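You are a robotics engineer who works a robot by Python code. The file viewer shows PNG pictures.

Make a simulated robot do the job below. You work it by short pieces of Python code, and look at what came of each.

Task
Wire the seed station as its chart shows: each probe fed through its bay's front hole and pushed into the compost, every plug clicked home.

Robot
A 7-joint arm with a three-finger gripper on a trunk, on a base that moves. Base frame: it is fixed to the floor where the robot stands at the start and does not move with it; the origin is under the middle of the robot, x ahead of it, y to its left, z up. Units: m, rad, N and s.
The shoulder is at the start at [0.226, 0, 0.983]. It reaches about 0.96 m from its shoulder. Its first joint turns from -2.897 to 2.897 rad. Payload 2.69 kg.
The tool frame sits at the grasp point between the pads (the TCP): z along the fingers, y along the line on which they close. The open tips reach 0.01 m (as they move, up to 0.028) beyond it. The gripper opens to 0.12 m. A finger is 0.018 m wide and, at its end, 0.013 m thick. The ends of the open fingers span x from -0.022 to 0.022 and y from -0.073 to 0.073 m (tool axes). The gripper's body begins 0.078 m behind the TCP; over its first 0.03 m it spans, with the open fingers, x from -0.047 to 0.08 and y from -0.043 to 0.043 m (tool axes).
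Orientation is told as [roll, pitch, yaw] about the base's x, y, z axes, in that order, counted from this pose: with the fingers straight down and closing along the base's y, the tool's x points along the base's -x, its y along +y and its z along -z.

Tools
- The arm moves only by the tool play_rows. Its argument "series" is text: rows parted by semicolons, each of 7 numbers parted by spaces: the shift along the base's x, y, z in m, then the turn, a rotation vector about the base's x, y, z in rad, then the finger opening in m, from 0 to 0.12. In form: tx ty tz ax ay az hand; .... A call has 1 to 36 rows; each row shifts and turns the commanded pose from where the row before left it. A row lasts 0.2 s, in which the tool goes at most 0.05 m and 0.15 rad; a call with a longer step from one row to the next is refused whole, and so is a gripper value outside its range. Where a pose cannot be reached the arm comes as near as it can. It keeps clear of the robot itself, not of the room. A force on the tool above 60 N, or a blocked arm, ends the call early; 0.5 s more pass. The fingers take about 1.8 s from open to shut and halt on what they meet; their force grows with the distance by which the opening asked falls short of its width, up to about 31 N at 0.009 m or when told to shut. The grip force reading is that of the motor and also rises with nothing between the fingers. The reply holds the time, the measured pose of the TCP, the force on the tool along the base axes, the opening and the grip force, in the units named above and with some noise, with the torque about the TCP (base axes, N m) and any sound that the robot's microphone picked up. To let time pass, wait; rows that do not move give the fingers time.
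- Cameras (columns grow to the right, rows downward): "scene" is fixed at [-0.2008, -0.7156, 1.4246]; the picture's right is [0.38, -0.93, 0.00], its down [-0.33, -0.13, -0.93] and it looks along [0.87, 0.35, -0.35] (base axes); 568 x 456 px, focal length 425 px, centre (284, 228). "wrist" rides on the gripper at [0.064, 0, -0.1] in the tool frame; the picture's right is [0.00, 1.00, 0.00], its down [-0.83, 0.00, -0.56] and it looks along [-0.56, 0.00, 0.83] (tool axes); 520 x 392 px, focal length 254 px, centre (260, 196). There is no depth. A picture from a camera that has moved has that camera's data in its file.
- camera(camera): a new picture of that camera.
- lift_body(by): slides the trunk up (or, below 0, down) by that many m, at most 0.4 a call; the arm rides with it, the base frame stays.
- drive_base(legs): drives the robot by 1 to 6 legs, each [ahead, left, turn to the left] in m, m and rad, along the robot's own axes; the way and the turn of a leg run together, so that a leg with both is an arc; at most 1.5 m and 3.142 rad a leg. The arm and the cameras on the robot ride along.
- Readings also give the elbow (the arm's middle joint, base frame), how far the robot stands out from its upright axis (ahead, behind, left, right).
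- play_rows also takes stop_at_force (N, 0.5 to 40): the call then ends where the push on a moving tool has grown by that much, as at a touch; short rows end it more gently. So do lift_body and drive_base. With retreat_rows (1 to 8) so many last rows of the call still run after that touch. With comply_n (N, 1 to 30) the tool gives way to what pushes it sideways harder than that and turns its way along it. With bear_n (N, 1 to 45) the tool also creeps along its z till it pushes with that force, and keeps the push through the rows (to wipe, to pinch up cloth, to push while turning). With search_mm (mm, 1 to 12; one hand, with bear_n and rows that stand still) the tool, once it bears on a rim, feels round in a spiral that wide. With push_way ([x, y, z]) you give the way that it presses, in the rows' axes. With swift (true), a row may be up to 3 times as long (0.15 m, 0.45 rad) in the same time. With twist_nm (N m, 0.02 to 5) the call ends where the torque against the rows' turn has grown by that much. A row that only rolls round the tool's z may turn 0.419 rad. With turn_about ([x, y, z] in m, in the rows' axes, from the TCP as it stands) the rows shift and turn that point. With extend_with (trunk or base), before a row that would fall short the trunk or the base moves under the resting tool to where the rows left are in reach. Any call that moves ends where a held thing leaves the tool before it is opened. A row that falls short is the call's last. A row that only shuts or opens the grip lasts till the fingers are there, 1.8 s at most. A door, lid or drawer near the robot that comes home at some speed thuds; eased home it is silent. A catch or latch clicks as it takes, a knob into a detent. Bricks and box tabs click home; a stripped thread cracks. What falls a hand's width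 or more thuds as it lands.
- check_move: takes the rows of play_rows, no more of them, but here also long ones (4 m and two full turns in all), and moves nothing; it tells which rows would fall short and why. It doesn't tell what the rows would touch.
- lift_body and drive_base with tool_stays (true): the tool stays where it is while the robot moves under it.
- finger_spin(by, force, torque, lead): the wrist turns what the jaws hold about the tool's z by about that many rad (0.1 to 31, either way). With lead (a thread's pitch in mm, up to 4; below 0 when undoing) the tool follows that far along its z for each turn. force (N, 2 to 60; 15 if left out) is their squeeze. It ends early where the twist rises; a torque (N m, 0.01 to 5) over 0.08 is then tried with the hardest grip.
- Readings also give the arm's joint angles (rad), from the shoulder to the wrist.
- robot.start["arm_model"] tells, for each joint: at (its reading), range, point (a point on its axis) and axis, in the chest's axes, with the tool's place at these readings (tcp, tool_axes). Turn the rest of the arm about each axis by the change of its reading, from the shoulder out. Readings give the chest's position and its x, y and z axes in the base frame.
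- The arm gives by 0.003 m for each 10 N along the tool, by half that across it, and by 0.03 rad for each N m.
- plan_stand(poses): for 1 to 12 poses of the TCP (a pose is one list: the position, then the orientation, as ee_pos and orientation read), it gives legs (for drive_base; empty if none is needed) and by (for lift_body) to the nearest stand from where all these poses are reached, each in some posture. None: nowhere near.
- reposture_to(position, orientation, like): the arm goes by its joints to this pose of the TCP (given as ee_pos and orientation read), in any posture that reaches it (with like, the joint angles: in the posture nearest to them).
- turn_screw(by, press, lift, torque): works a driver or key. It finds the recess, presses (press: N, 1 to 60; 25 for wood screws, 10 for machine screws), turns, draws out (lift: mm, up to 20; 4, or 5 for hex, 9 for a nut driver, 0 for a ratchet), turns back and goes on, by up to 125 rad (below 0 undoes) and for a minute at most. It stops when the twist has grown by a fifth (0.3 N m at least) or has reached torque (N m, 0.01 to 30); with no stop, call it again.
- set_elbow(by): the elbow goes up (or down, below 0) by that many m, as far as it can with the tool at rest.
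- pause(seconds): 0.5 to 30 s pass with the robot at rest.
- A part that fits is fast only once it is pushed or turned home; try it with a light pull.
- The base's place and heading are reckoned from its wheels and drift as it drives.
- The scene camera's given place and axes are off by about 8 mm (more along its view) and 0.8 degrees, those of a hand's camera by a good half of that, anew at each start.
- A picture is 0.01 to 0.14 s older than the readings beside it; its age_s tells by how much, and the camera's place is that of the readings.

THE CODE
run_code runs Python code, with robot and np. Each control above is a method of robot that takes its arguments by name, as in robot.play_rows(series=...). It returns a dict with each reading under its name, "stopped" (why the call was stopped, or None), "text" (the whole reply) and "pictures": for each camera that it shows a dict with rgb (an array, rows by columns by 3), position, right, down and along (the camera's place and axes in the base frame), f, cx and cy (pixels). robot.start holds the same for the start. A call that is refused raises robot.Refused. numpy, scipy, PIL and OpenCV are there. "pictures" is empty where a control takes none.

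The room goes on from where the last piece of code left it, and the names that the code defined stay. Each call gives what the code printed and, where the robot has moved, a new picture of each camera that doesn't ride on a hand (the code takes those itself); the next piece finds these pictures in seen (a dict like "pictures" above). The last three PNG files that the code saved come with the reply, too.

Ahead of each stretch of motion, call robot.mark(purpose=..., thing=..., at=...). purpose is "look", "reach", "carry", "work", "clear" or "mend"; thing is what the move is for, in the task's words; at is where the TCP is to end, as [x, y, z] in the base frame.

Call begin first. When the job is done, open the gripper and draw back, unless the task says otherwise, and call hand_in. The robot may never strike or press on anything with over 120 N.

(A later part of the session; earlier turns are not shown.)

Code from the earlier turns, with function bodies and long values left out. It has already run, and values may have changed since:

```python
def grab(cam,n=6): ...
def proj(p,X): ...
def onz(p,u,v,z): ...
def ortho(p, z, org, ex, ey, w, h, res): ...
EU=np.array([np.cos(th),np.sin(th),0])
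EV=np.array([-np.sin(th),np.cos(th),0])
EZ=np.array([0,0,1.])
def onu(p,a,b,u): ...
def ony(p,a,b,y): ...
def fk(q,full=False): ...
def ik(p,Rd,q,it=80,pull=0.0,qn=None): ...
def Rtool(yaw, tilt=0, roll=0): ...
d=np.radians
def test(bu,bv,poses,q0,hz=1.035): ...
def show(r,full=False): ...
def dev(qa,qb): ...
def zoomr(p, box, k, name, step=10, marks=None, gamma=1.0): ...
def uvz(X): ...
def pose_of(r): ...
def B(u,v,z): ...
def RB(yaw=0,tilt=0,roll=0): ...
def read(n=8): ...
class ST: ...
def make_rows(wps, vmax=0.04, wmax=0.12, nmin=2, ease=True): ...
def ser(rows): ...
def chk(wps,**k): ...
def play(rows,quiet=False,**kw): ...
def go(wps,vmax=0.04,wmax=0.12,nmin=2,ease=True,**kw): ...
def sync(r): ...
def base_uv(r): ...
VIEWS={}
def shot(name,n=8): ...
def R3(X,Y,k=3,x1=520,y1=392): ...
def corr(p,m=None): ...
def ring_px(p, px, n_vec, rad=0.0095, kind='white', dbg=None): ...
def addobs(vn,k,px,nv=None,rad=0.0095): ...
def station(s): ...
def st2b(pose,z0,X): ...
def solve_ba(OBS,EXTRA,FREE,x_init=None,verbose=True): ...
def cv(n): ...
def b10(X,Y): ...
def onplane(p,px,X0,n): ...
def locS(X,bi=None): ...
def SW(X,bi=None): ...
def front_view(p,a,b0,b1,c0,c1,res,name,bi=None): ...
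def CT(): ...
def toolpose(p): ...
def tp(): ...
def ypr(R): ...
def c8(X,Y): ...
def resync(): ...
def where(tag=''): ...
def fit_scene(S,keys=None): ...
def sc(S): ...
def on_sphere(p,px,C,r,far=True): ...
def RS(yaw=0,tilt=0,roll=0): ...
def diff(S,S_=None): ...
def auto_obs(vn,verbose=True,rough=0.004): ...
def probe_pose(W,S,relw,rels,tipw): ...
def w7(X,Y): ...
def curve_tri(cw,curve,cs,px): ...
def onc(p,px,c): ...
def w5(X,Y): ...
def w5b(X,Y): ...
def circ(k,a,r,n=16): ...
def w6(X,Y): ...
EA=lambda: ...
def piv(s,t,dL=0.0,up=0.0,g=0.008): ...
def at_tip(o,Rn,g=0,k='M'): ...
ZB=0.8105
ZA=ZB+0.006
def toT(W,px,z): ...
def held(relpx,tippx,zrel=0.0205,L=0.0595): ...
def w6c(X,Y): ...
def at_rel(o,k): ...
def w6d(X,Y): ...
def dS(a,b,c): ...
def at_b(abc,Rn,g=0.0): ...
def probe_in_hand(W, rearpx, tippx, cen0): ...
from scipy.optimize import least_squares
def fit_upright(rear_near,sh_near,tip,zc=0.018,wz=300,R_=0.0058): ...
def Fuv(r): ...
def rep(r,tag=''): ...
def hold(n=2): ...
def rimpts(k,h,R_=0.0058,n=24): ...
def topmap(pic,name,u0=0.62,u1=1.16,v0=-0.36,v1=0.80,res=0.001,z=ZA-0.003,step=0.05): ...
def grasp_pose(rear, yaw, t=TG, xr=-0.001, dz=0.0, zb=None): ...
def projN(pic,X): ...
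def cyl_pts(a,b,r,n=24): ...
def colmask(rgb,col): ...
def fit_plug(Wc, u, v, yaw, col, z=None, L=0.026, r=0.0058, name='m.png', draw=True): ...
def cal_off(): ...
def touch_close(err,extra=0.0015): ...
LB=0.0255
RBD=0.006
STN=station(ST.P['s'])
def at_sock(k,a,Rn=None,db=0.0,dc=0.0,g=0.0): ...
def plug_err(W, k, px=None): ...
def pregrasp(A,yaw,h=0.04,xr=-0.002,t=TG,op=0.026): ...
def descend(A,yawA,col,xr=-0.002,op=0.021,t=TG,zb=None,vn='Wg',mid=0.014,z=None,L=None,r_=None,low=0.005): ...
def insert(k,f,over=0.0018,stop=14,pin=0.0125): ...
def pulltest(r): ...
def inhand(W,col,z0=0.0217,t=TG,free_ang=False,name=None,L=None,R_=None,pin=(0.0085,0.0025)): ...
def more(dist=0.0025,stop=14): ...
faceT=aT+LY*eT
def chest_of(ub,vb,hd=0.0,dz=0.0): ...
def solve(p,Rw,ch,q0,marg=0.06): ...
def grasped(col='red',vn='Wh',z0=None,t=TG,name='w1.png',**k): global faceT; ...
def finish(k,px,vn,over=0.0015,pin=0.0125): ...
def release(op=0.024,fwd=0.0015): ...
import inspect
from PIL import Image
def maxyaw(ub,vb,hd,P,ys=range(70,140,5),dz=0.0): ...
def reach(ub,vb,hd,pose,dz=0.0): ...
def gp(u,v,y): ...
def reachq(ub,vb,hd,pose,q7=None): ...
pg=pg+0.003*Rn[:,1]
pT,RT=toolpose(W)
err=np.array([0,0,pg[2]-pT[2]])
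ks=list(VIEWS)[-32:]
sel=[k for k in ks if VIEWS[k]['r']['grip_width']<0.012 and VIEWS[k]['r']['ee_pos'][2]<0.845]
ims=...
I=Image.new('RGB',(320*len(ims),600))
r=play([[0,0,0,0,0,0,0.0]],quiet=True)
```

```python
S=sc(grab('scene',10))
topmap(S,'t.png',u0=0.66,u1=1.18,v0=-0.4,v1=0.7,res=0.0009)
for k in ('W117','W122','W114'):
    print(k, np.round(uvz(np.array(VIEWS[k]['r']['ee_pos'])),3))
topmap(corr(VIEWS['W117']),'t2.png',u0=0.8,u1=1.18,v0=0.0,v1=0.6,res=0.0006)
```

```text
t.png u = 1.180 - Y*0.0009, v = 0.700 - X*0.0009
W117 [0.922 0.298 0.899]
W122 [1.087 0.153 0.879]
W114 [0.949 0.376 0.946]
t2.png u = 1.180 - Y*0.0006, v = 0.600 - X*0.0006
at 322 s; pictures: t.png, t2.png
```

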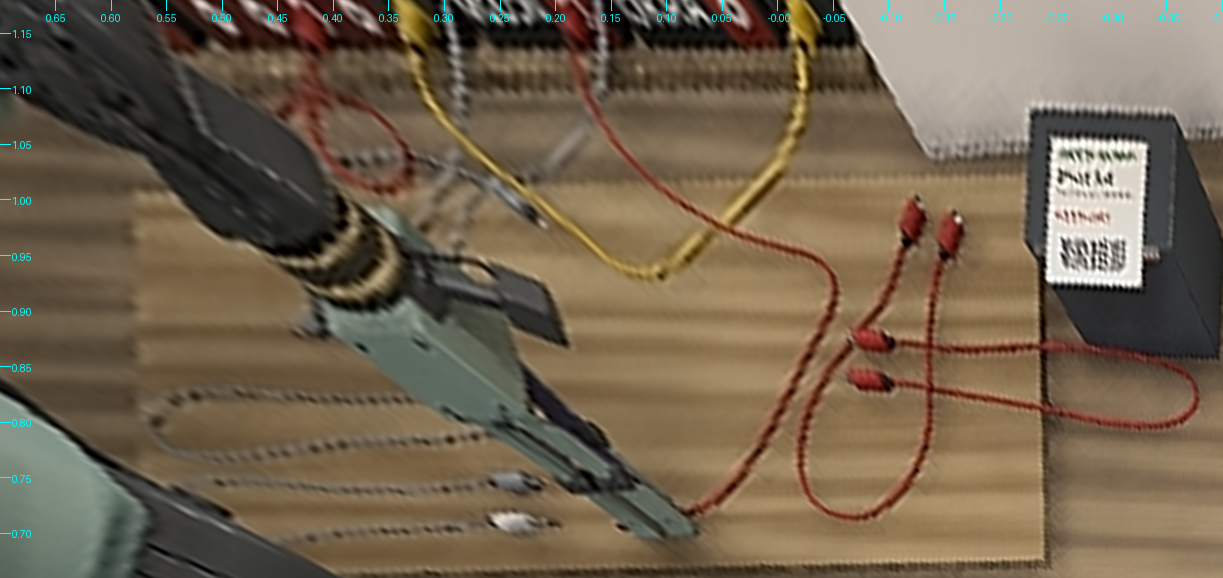

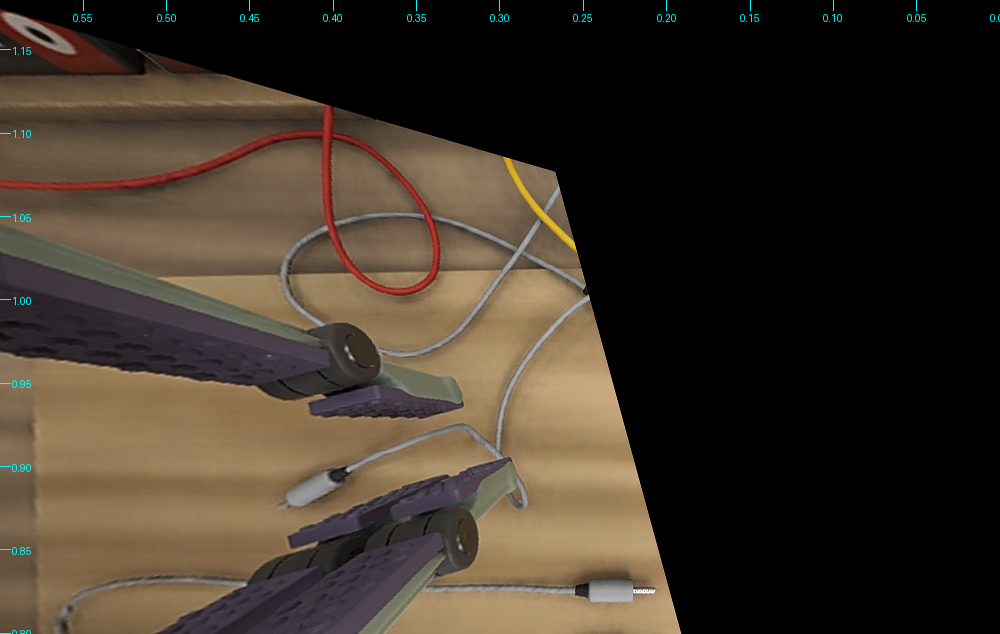

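```python
end=at_sock('h4',-0.020,dc=0.001)
wps=[(ST.p+0.03*EZ+0.004*EU,RB(100,7),0.0),(B(0.77,0.19,0.925),RB(85,7),0.0),(B(0.865,0.40,0.96),RB(45,7),0.0),(B(0.97,0.40,0.94),RB(12,7),0.0),(end[0]-0.028*EU+0.022*EZ+0.004*EV,end[1],0.0),end]
t=chk(wps)['text']
if 'every row' in t:
    robot.mark(purpose='carry',thing='red plug of the MELON lead to HEAT 4',at=[float(x) for x in end[0]])
    r=go(wps,vmax=0.035,quiet=True,stop_at_force=None) if False else go(wps,vmax=0.035,quiet=True)
    rep(r,'carry')
    W=shot('W137'); Wc=corr(W)
    zoomr(W,(225,160,280,235),10,'w1.png',step=5,marks=[proj(Wc,SW(STN['h4']))])
    zoomr(W,(0,0,520,392),2,'w2.png',step=50)
    print(auto_obs('W137'))
    plug_err(W,'h4')
```

```text
every row is in reach
carry t 327.4 uvz [1.0831 0.3443 0.8543] Fuvz [ 0.25  0.43 -0.5 ] M [0.03, -0.01, 0.02] w 0.0116 cmd-err [ 1.  -0.5 -0.7] []
w1.png px = 280 - X/10, py = 235 - Y/10
w2.png px = 520 - X/2, py = 392 - Y/2
  rej pw 0.0088 0.47 0.0037
W137 [('p4', [4.0, -0.5]), ('h2', [3.7, -0.3]), ('p2', [4.5, -0.3]), ('h1', [3.8, -0.3]), ('p1', [4.9, -0.1])]
[('W137', 'p4', array([256.0287, 289.4154]), 0.25), ('W137', 'h2', array([381.5867, 225.6185]), 0.25), ('W137', 'p2', array([412.1397, 289.4697]), 0.25), ('W137', 'h1', array([443.8621, 225.6226]), 0.25), ('W137', 'p1', array([490.1509, 289.5557]), 0.25)]
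face rel socket abc mm [-19.7  -0.6   0.5] ypr [0.44 7.04 0.06]
at 327 s; pictures: scene, w1.png, w2.png
```

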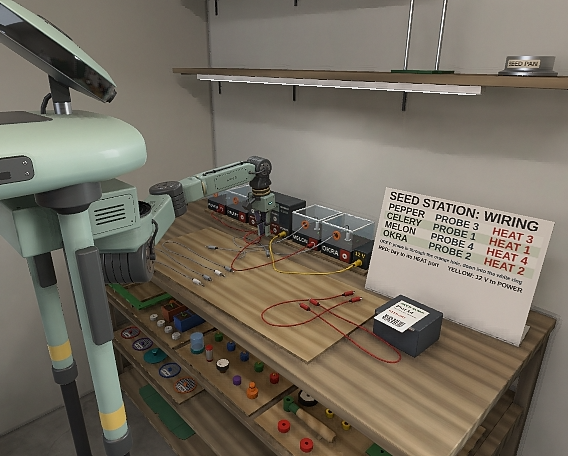

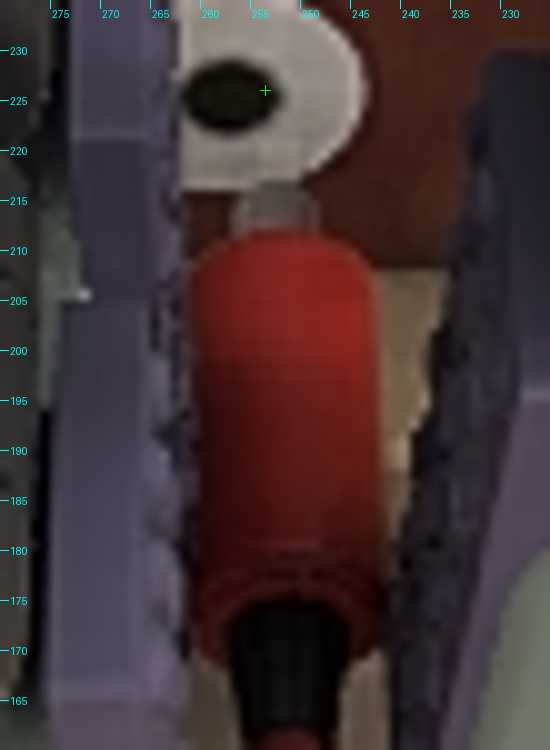

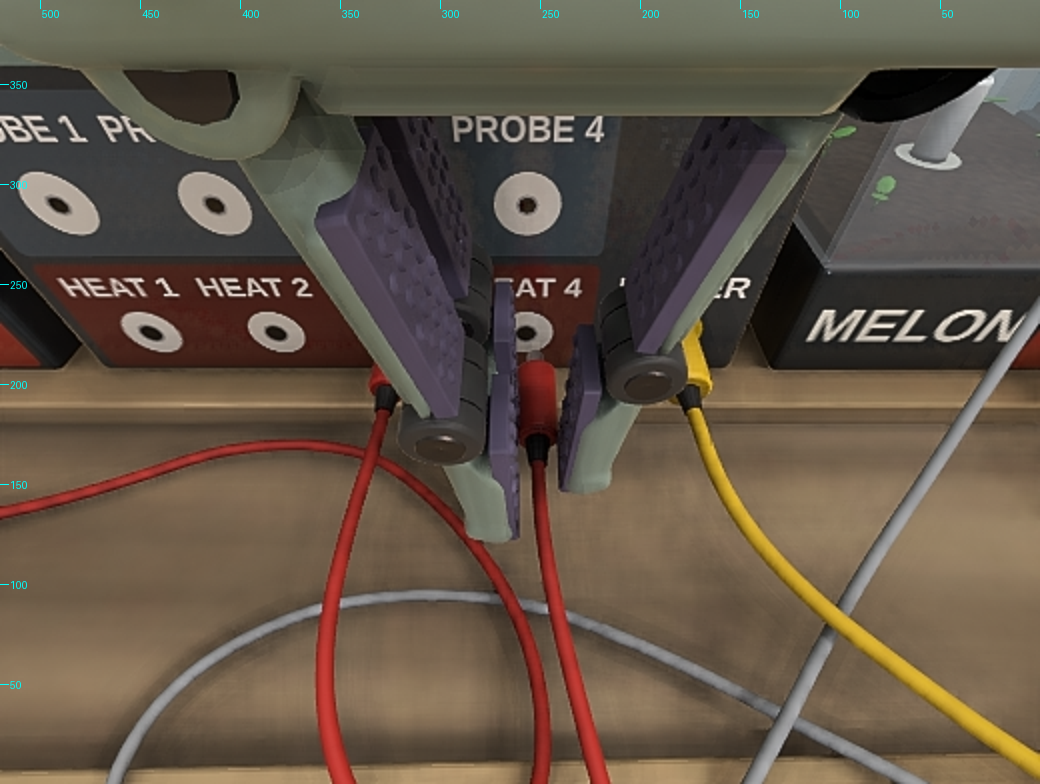

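```python
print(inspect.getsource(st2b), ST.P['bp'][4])
def rereg(vn,obs=None,w=(1.0,0.3,3.0)):
    obs=obs or auto_obs(vn,verbose=False,rough=0.008); p=corr(VIEWS[vn]); F=station(ST.P['s']); b0=ST.P['bp'][ST.base].copy()
    def f(x):
        bp=b0+np.array([x[0]/1000,x[1]/1000,d(x[2])])
        return np.r_[np.concatenate([proj(p,st2b(bp,ST.P['z0'],np.array(F[o[1]],float)))-o[2] for o in obs])/0.4,x[0]*w[0],x[1]*w[1],x[2]*w[2]]
    o=least_squares(f,np.zeros(3)); x=o.x; ST.P['bp'][ST.base]=b0+np.array([x[0]/1000,x[1]/1000,d(x[2])])
    print('rereg',x.round(2),'res',(o.fun[:-3]*0.4).round(1)); return x
rereg('W137')
aT,eT=inhand(W,'red',z0=0.0222,name='w3.png')
print(faceT, aT+LB*eT)
f=plug_err(W,'h4',(257.1,225.4))
```

```text
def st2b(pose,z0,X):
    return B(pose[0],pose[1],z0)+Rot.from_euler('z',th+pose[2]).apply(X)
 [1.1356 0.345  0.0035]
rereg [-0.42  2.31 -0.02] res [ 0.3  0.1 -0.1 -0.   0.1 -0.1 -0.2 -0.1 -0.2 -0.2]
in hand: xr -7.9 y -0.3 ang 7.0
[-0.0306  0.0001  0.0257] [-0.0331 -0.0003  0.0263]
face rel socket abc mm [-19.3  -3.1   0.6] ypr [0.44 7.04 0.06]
at 327 s; pictures: w3.png
```

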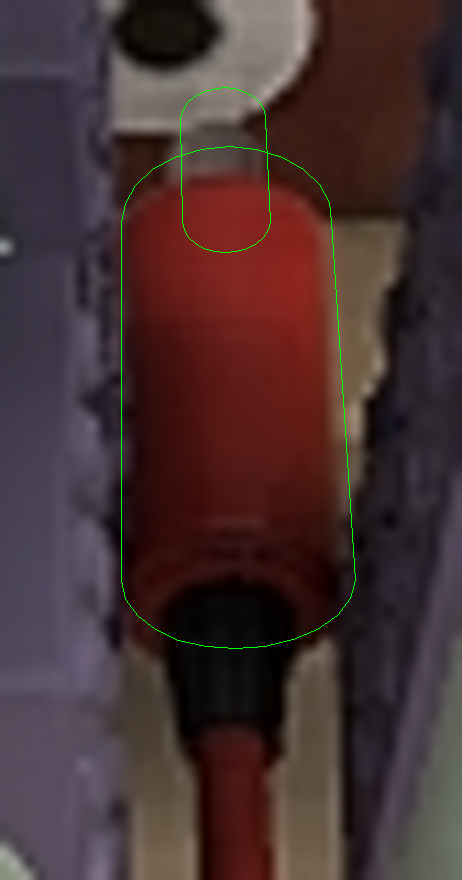

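```python
def pulltest(r):
    u0=np.array(r['ee_pos'])@EU
    lag=(ST.p-np.array(r['ee_pos']))@EU
    back=0.0020+max(lag,0)*0.85
    r=go([(ST.p-back*EA(),ST.R,0.0)],vmax=0.003,quiet=True)
    r=hold(); rep(r,'pull')
    if Fuv(r)[0]<1.2 and abs(np.array(r['ee_pos'])@EU-u0)<0.0015:
        r=play([list(-0.001*EA())+[0,0,0,0.0],[0,0,0,0,0,0,0.0],[0,0,0,0,0,0,0.0]],quiet=True); rep(r,'pull2')
    print('moved out mm %.1f'%((u0-np.array(r['ee_pos'])@EU)*1000))
    return r
r=insert('h4',f,over=0.003,stop=15)
W=shot('W138'); Wc=corr(W)
zoomr(W,(225,160,280,235),10,'w1.png',step=5,marks=[proj(Wc,SW(STN['h4']))])
plug_err(W,'h4'); print(r['text'][-200:])
```

```text
push t 329.6 uvz [1.1008 0.3483 0.8563] Fuvz [-9.48 -1.2  -0.5 ] M [0.07, 0.24, -0.02] w 0.0116 cmd-err [-3.6  0.4  1.9] ['heard: snap']
w1.png px = 280 - X/10, py = 235 - Y/10
face rel socket abc mm [-1.8  0.   0.2] ypr [ 0.56  6.21 -0.09]
 -0.0088, -0.4]
stands out: [0.927, 0.306, 0.316, 0.306]
chest position: [0.3393, -0.0601, 1.0362]
chest axes: [[0.9218, -0.3877, 0.0005], [0.3877, 0.9218, 0.0001], [-0.0005, 0.0001, 1.0]]
heard: snap
at 330 s; pictures: scene, w1.png
```

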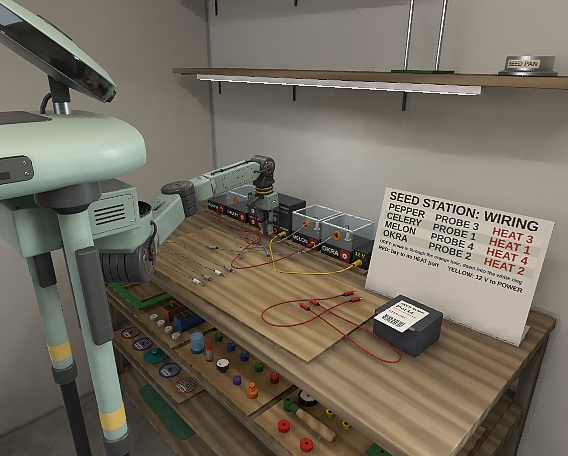

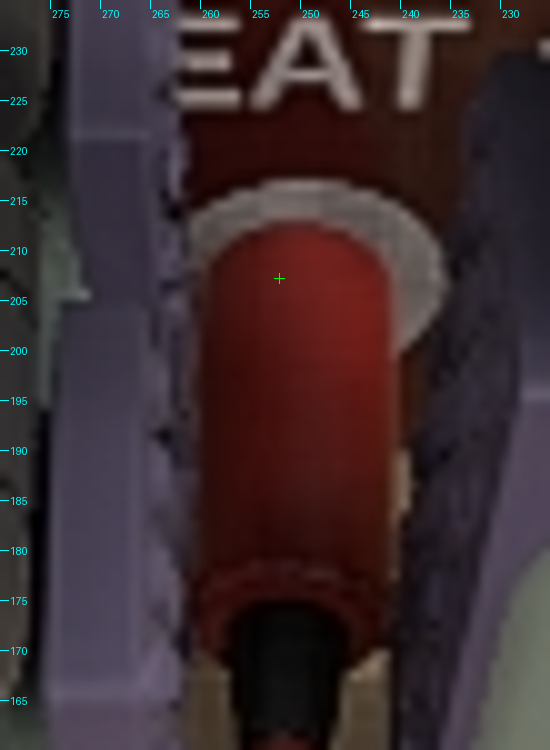

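```python
r=pulltest(r)
W=shot('W139'); zoomr(W,(225,160,280,235),10,'w1.png',step=5)
if Fuv(r)[0]>1.0:
    release(0.024,0.001)
    A=B(1.0,0.25,ZA); pg,pre=pregrasp(A,-125,h=0.055,op=0.024)
    wps=[(ST.p+0.03*EZ-0.004*EU,ST.R,0.024),(B(1.06,0.32,0.91),RB(-25,7),0.024),pre]
    t=chk(wps)['text']
    if 'every row' in t:
        robot.mark(purpose='reach',thing='grey plug of the MELON probe',at=[float(x) for x in pg])
        r=go(wps,quiet=True); rep(r,'pre'); print(r['joint angles'])
        W=shot('W140'); Wc=corr(W)
        zoomr(W,(0,0,520,392),2,'w2.png',step=50)
        topmap(Wc,'t2.png',u0=0.86,u1=1.14,v0=0.08,v1=0.44,res=0.0004)
```

```text
pull t 330.9 uvz [1.1005 0.3481 0.856 ] Fuvz [ 2.46  1.12 -0.32] M [0.05, -0.01, 0.06] w 0.0116 cmd-err [1.1 0.2 1.6] []
moved out mm 0.3
w1.png px = 280 - X/10, py = 235 - Y/10
open t 332.1 uvz [1.1006 0.3491 0.856 ] Fuvz [ 1.   -0.55 -0.4 ] M [0.02, 0.04, -0.02] w 0.0239 cmd-err [0.2 1.2 1.6] []
every row is in reach
pre t 336.6 uvz [1.0044 0.2598 0.8939] Fuvz [-0.08 -0.58 -0.5 ] M [-0.04, 0.02, 0.0] w 0.0239 cmd-err [-1.7  1.1  0.9] []
[-0.949, 1.602, 1.363, 1.246, -1.655, -1.812, 1.861]
w2.png px = 520 - X/2, py = 392 - Y/2
t2.png u = 1.140 - Y*0.0004, v = 0.440 - X*0.0004
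at 337 s; pictures: scene, w1.png, w2.png, t2.png
```

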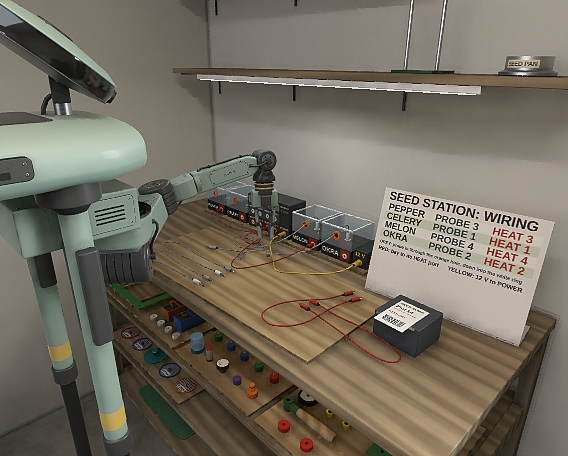

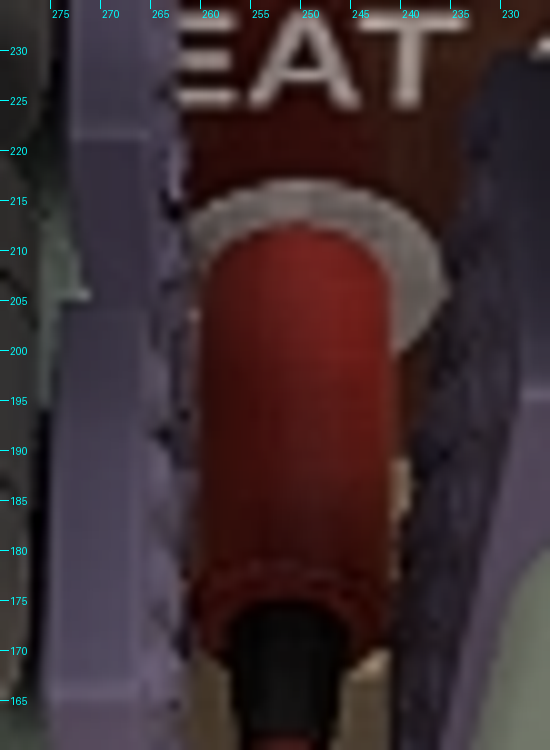

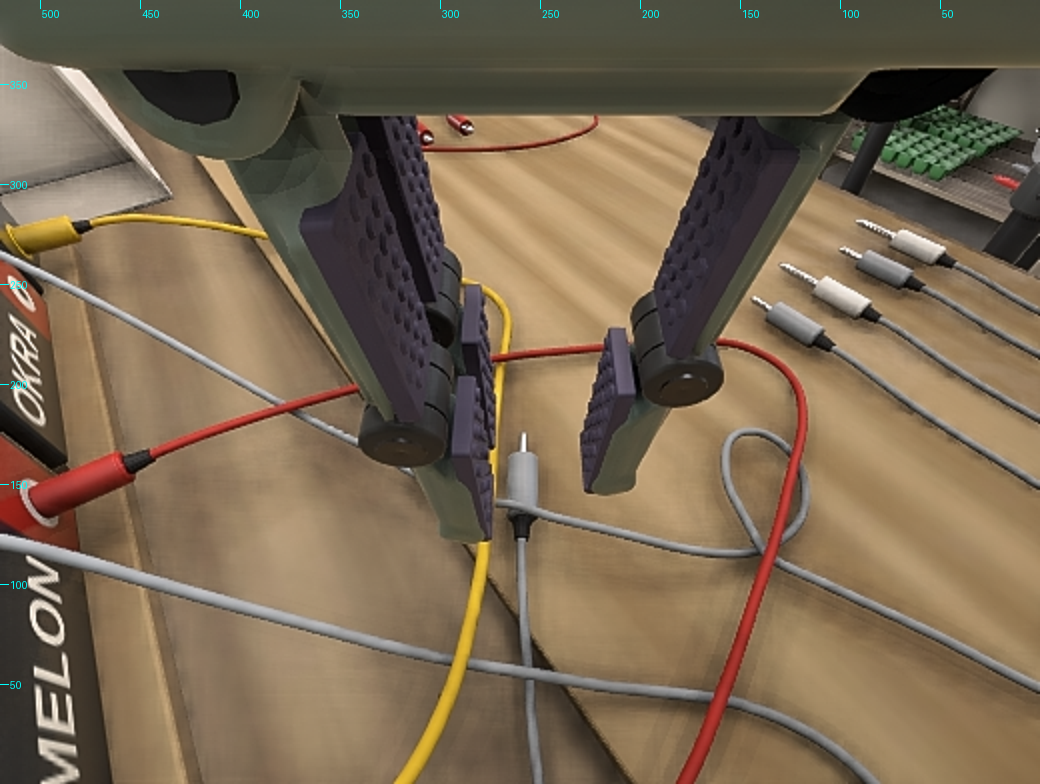

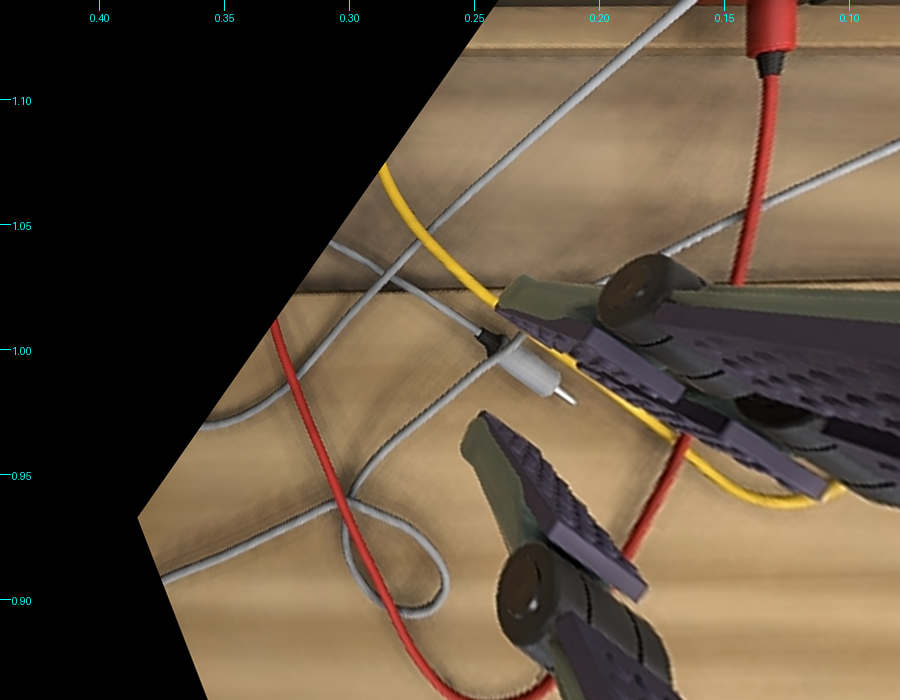

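```python
A,y=fit_plug(Wc,0.998,0.240,-125,'grey',L=LB,r=RBD)
zoomr(W,(215,95,315,215),7,'w1.png',step=10)
pT,RT=toolpose(W)
for px in [(273,165),(273,140),(275,120),(270,200),(282,90)]:
    for z in (0.8125,0.818,0.825):
        X=onz(Wc,px[0],px[1],z); e=np.cos(d(y))*EU+np.sin(d(y))*EV; n=np.cross(EZ,e)
        print(px,z,'along %.1f side %.1f'%((X-A)@e*1000,(X-A)@n*1000),end=' | ')
    print()
print(STN['p4'],STN['h3'],STN['pw'])
```

```text
rear u 1.0025 v 0.2430 yaw -124.5 fill 0.71
w1.png px = 315 - X/7, py = 215 - Y/7
(273, 165) 0.8125 along 30.5 side 11.6 | (273, 165) 0.818 along 26.8 side 11.3 | (273, 165) 0.825 along 22.0 side 10.9 | 
(273, 140) 0.8125 along 7.6 side 11.0 | (273, 140) 0.818 along 4.6 side 10.7 | (273, 140) 0.825 along 0.7 side 10.3 | 
(275, 120) 0.8125 along -8.4 side 12.0 | (275, 120) 0.818 along -10.9 side 11.7 | (275, 120) 0.825 along -14.2 side 11.2 | 
(270, 200) 0.8125 along 69.3 side 9.9 | (270, 200) 0.818 along 64.3 side 9.7 | (270, 200) 0.825 along 57.9 side 9.3 | 
(282, 90) 0.8125 along -29.4 side 16.0 | (282, 90) 0.818 along -31.2 side 15.5 | (282, 90) 0.825 along -33.6 side 14.9 | 
[0.     0.     0.0459] [0.    0.042 0.   ] [ 0.    -0.049  0.   ]
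at 337 s; pictures: m.png, w1.png
```

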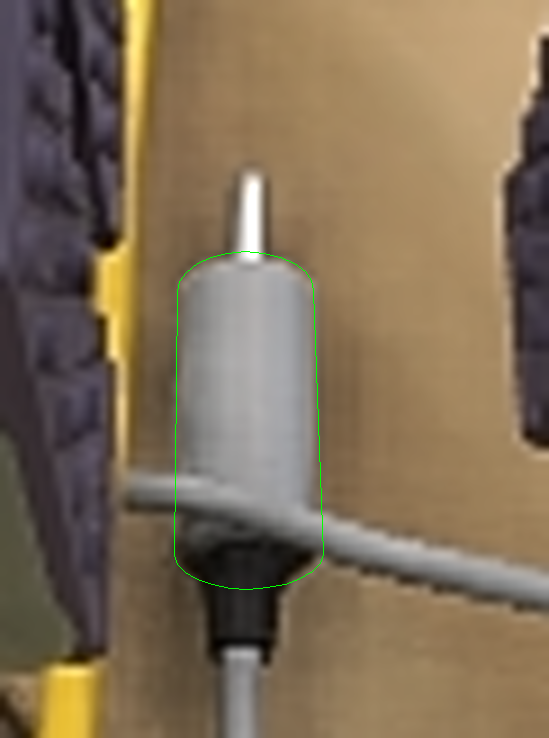

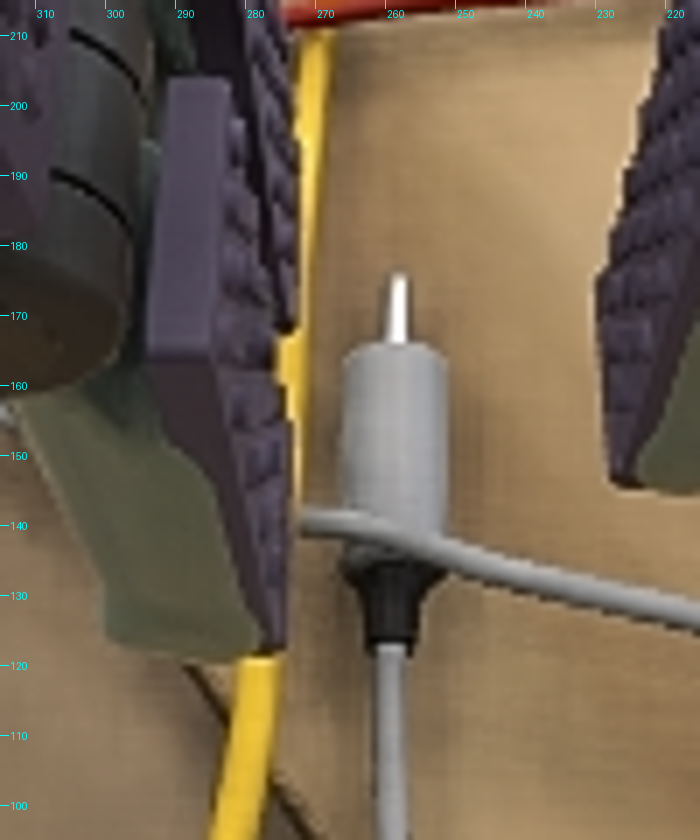

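```python
e=np.cos(d(y))*EU+np.sin(d(y))*EV; n=np.cross(EZ,e)
Rn=RB(y,2)
tip=A+0.0275*e; tip[2]=ZB+0.004
pf=tip-Rn@np.array([0,0,0.025])-0.0012*n
robot.mark(purpose='reach',thing='grey plug of the MELON probe',at=[float(x) for x in pf])
r=go([(pf+0.025*EZ,Rn,0.0195),(pf+0.011*EZ,Rn,0.0185)],vmax=0.025,quiet=True); rep(r,'near')
W=shot('W141'); Wc=corr(W)
A2,y2=fit_plug(Wc,A@EU,A@EV,y,'grey',L=LB,r=RBD)
zoomr(W,(190,70,330,230),6,'w1.png',step=10)
pT,RT=toolpose(W); print('rear in tool',RT.T@(A2-pT),ypr(RT))
```

```text
near t 337.7 uvz [0.9853 0.2205 0.8525] Fuvz [-0.85 -0.04 -0.4 ] M [0.02, -0.01, 0.01] w 0.0189 cmd-err [-1.1 -1.2  2. ] []
rear u 1.0027 v 0.2448 yaw -126.1 fill 0.77
w1.png px = 330 - X/6, py = 230 - Y/6
rear in tool [ 0.0303 -0.0004  0.0343] [-124.51    1.98   -0.01]
at 338 s; pictures: scene, m.png, w1.png
```

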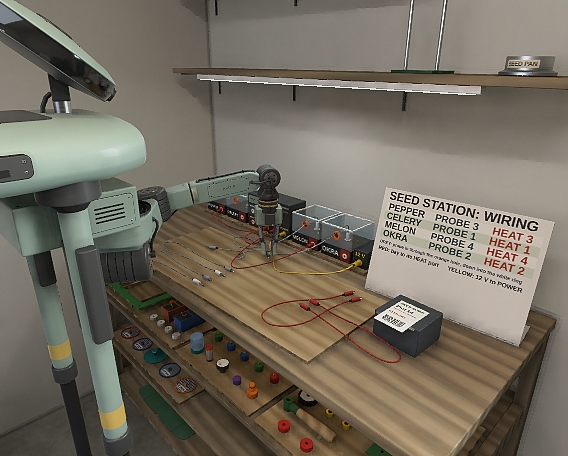

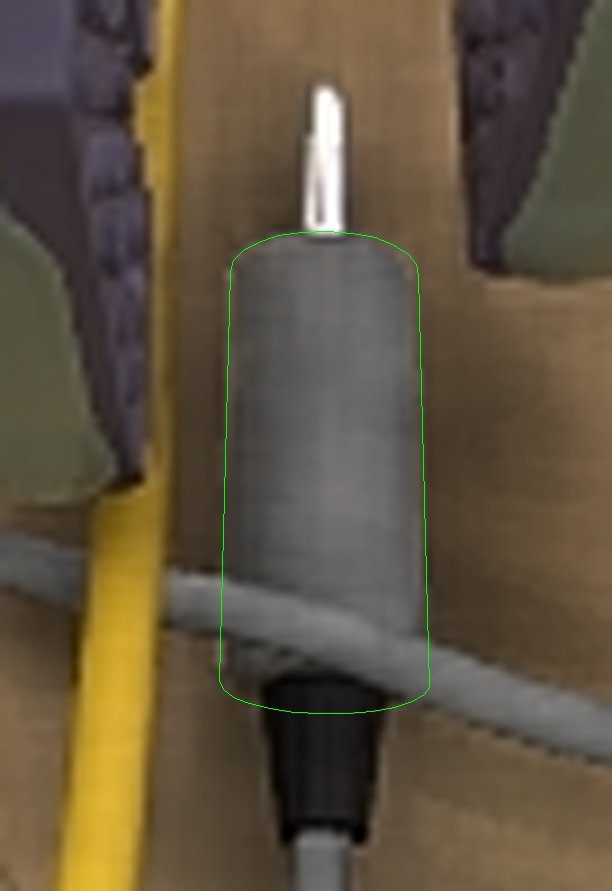

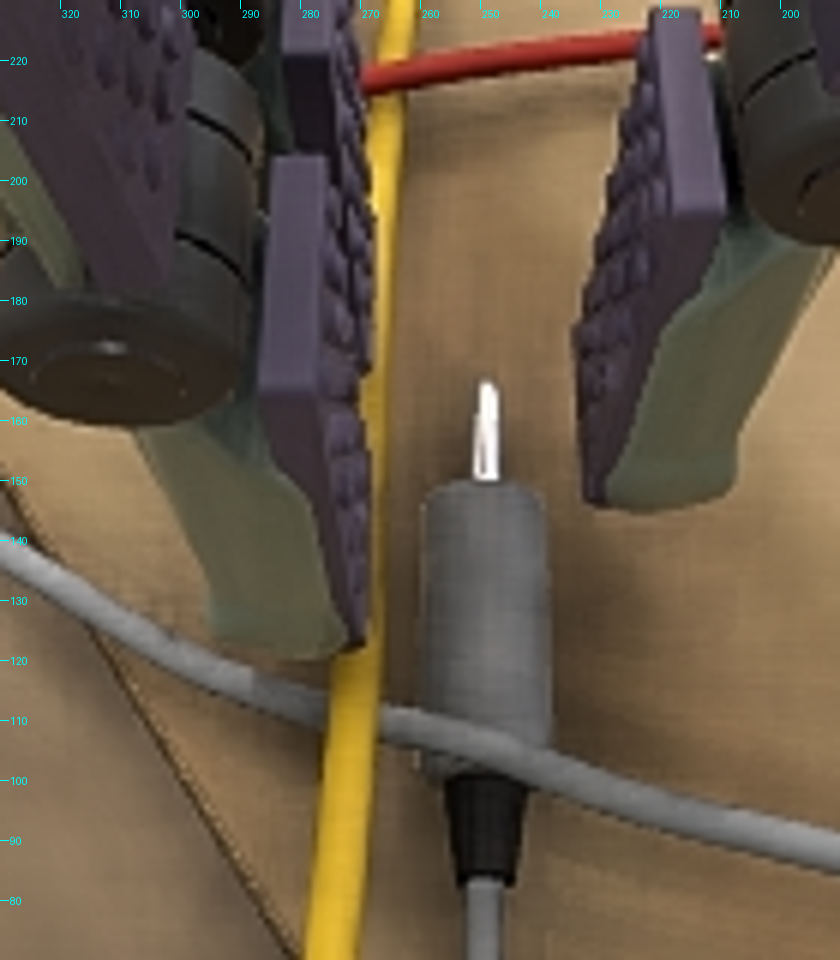

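```python
p1=ST.p-0.0022*n-0.0035*e-0.002*EZ
p2=p1.copy(); p2[2]=0.8368
r=go([(p1,ST.R,0.0185),(p2,ST.R,0.0185)],vmax=0.004,stop_at_force=2.5,quiet=True); rep(r,'touch')
W=shot('W142'); Wc=corr(W)
zoomr(W,(190,70,330,230),6,'w1.png',step=10)
```

```text
touch t 339.6 uvz [0.9867 0.2257 0.8447] Fuvz [-0.04  0.09  0.7 ] M [0.04, -0.04, 0.05] w 0.0189 cmd-err [0. 0. 0.] ['stopped in row 7: the force on the tool chang']
w1.png px = 330 - X/6, py = 230 - Y/6
at 340 s; pictures: scene, w1.png
```

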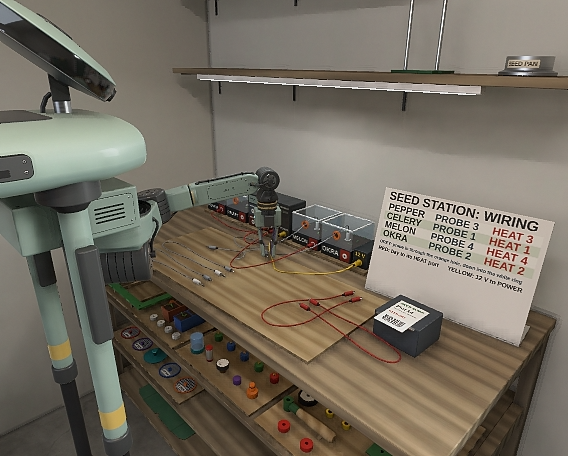

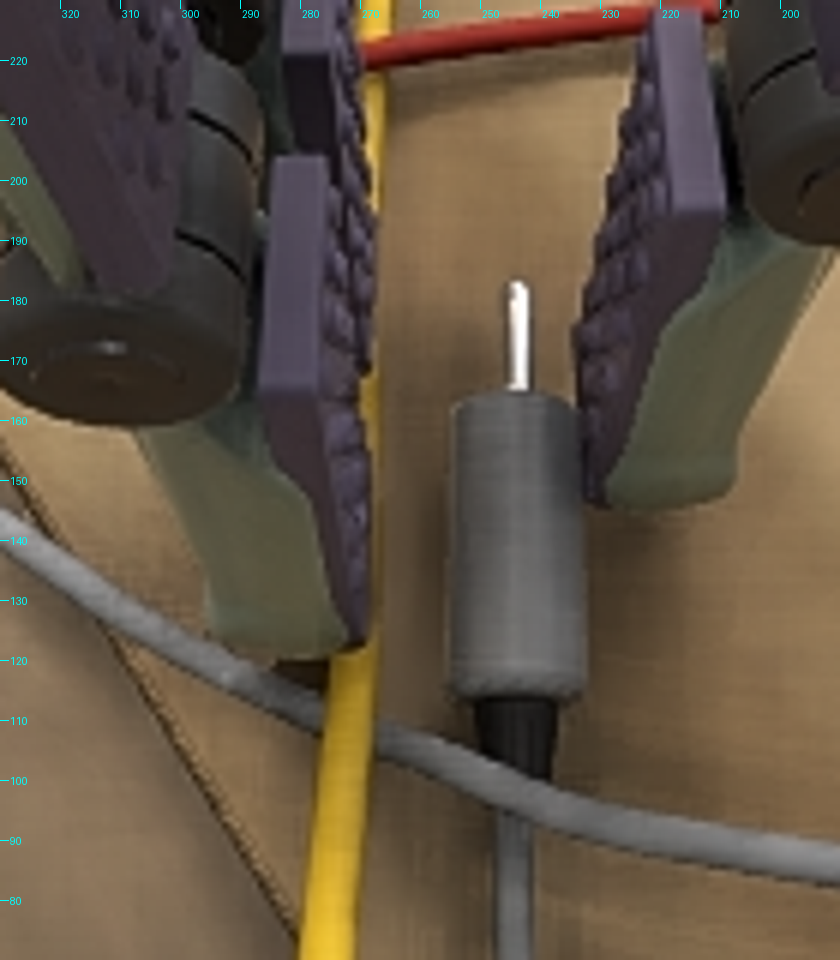

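```python
robot.mark(purpose='mend',thing='grey plug of the MELON probe, away from the yellow cable',at=[float(x) for x in ST.p-0.02*n])
r=go([(ST.p-0.019*n+0.003*e+0.0005*EZ,ST.R,0.0185)],vmax=0.004,stop_at_force=4,quiet=True); rep(r,'side')
W=shot('W143'); Wc=corr(W)
zoomr(W,(190,70,330,230),6,'w1.png',step=10)
```

```text
side t 342.0 uvz [0.9695 0.2348 0.8449] Fuvz [ 0.95 -1.22  1.4 ] M [-0.01, -0.06, -0.04] w 0.0189 cmd-err [ 0.2  0.8 -0.3] []
w1.png px = 330 - X/6, py = 230 - Y/6
at 342 s; pictures: scene, w1.png
```

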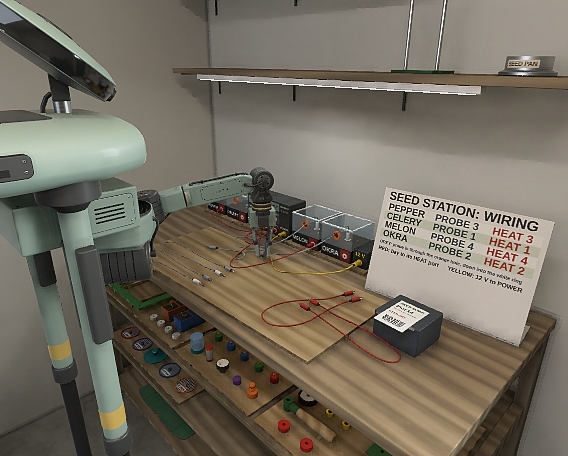

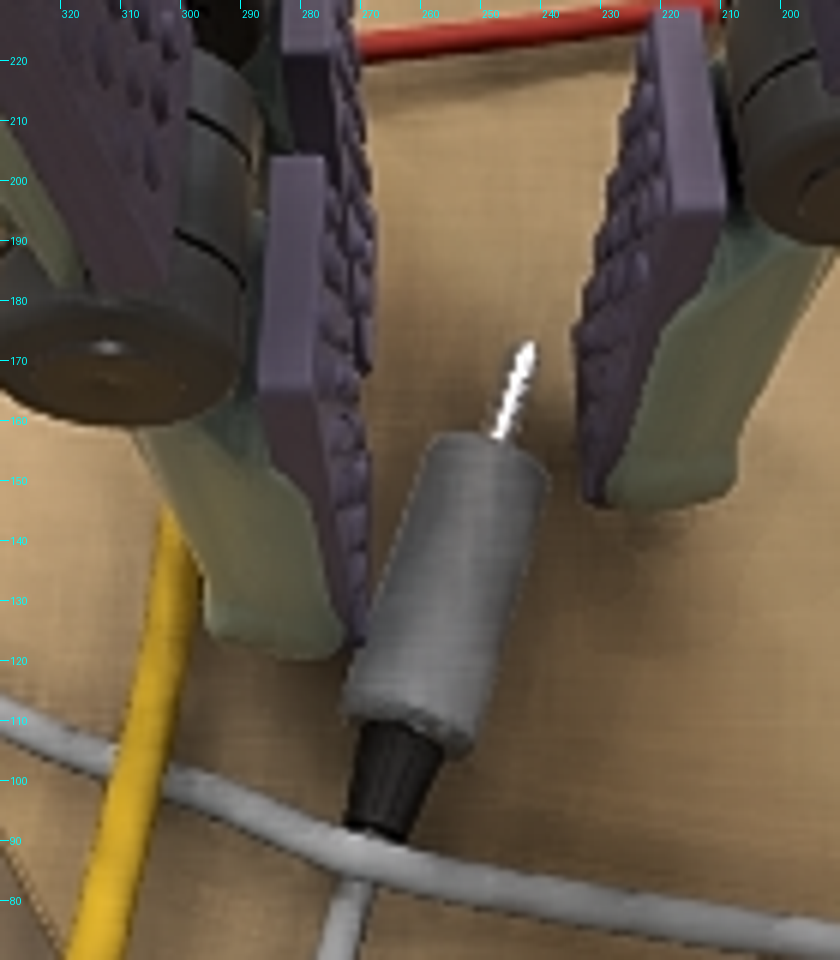

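```python
pT,RT=toolpose(W)
A3,y3=fit_plug(Wc,0.990,0.254,-143,'grey',L=LB,r=RBD)
e=np.cos(d(y3))*EU+np.sin(d(y3))*EV; n=np.cross(EZ,e)
Rn=RB(y3,2); tip=A3+0.0225*e; tip[2]=ZB+0.0012
pf=tip-Rn@np.array([0,0,0.025])-0.0008*n
print(uvz(pf-ST.p)*1000)
robot.mark(purpose='reach',thing='grey plug of the MELON probe',at=[float(x) for x in pf])
p1=pf.copy(); p1[2]=ST.p[2]
r=go([(p1,Rn,0.0185)],vmax=0.004,wmax=0.08,quiet=True); rep(r,'align')
r=go([(pf,Rn,0.0185)],vmax=0.003,stop_at_force=2.5,quiet=True); rep(r,'touch')
W=shot('W144'); Wc=corr(W)
zoomr(W,(190,70,330,230),6,'w1.png',step=10)
```

```text
rear u 0.9912 v 0.2529 yaw -142.0 fill 0.78
[ 4.3704  6.3201 -8.5152]
align t 343.6 uvz [0.9738 0.2405 0.8438] Fuvz [ 0.8  -0.86  0.5 ] M [0.01, -0.03, 0.03] w 0.0189 cmd-err [ 0.2  0.3 -1.4] []
touch t 344.9 uvz [0.9729 0.2405 0.8402] Fuvz [0.75 0.54 1.  ] M [0.02, -0.04, 0.01] w 0.0189 cmd-err [0. 0. 0.] ['stopped in row 3: the force on the tool chang']
w1.png px = 330 - X/6, py = 230 - Y/6
at 345 s; pictures: scene, m.png, w1.png
```

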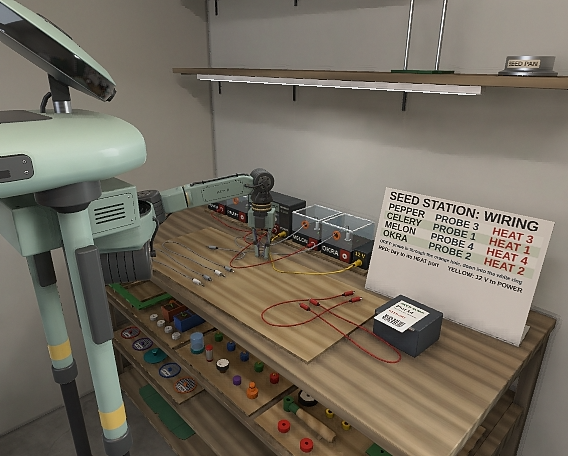

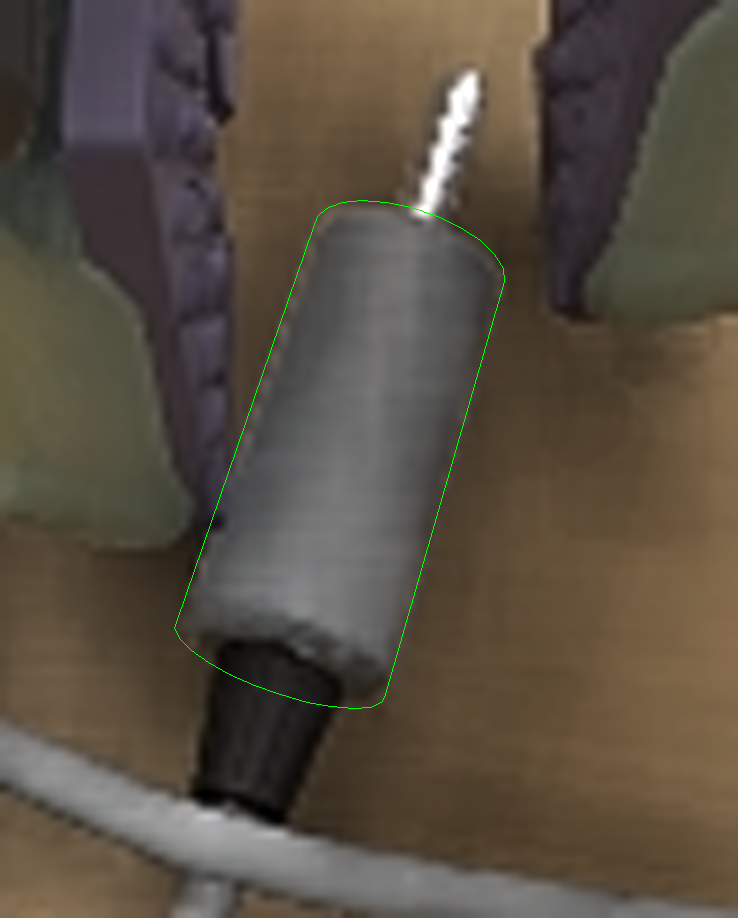

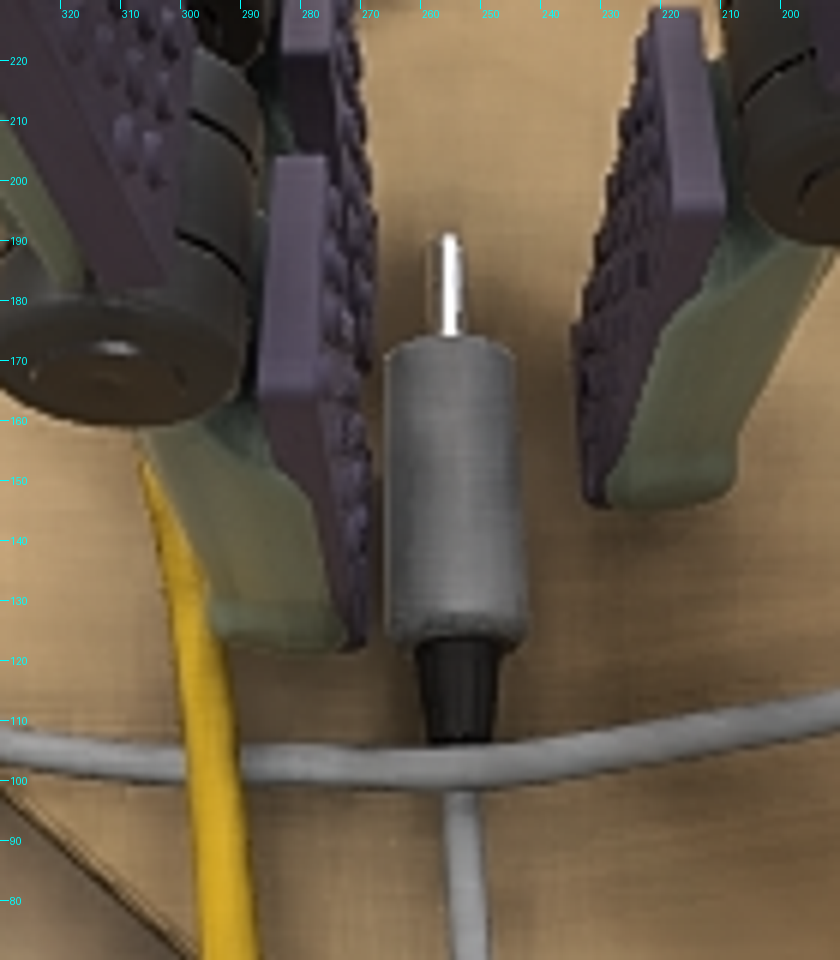

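```python
r=play([[0,0,0,0,0,0,0.0095]],quiet=True); rep(r,'close')
y4=y3-4; e4=np.cos(d(y4))*EU+np.sin(d(y4))*EV
p=ST.p+0.030*e-0.008*n
robot.mark(purpose='work',thing='grey plug of the MELON probe, out from under the OKRA cable',at=[float(x) for x in p])
r=go([(p,RB(y4,2),0.0095)],vmax=0.008,quiet=True); rep(r,'draw')
W=shot('W145'); Wc=corr(W)
zoomr(W,(190,30,330,230),5,'w1.png',step=10)
```

```text
close t 345.5 uvz [0.9724 0.2396 0.841 ] Fuvz [0.29 0.13 0.41] M [-0.02, -0.01, 0.0] w 0.0114 cmd-err [-0.5 -0.9  0.8] []
draw t 347.3 uvz [0.9447 0.2287 0.8393] Fuvz [ 0.1 -0.5 -0.3] M [0.02, -0.01, 0.01] w 0.0114 cmd-err [ 0.4  0.4 -0.9] []
w1.png px = 330 - X/5, py = 230 - Y/5
at 347 s; pictures: scene, w1.png
```

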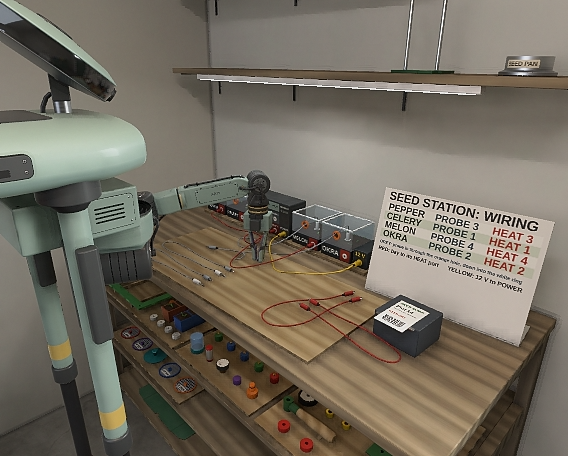

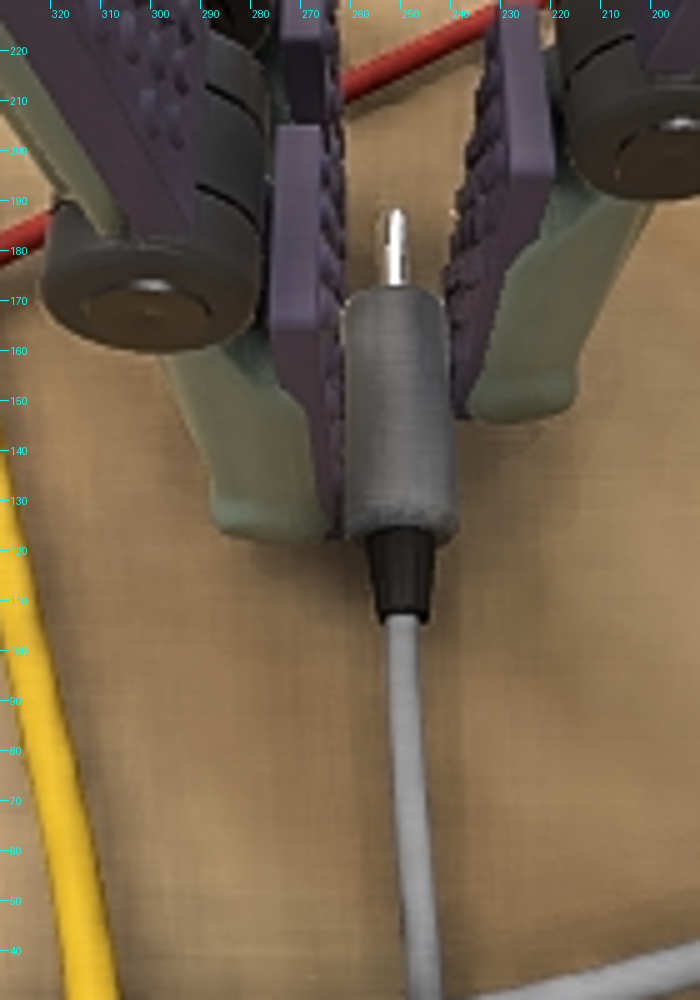

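```python
pT,RT=toolpose(W)
g_=pT+RT@np.array([0.0225,0,0.0225])
A,y=fit_plug(Wc,g_@EU,g_@EV,y4,'grey',L=LB,r=RBD)
pg,Rn,z0=grasp_pose(A,y,xr=-0.002)
robot.mark(purpose='reach',thing='grey plug of the MELON probe',at=[float(x) for x in pg])
r=play([[0,0,0,0,0,0,0.021]],quiet=True)
r=go([(pg+0.0045*EZ,Rn,0.021)],vmax=0.008,quiet=True); rep(r,'back')
W=shot('W146'); Wc=corr(W); pT,RT=toolpose(W)
A,y=fit_plug(Wc,A@EU,A@EV,y,'grey',L=LB,r=RBD)
pg2,_,_=grasp_pose(A,ypr(RT)[0],xr=-0.002); err=pg2-pT; print(uvz(err)*1000, y-ypr(RT)[0])
zoomr(W,(190,70,330,230),6,'w1.png',step=10)
```

```text
rear u 0.9638 v 0.2389 yaw -144.3 fill 0.78
back t 349.3 uvz [0.9679 0.2423 0.842 ] Fuvz [-0.15 -0.17  0.  ] M [0.0, -0.01, -0.05] w 0.0208 cmd-err [ 0.3  0.7 -0.5] []
rear u 0.9623 v 0.2380 yaw -145.5 fill 0.58
[-2.2372  0.2833 -4.1621] -1.2403906204342547
w1.png px = 330 - X/6, py = 230 - Y/6
at 349 s; pictures: scene, m.png, w1.png
```

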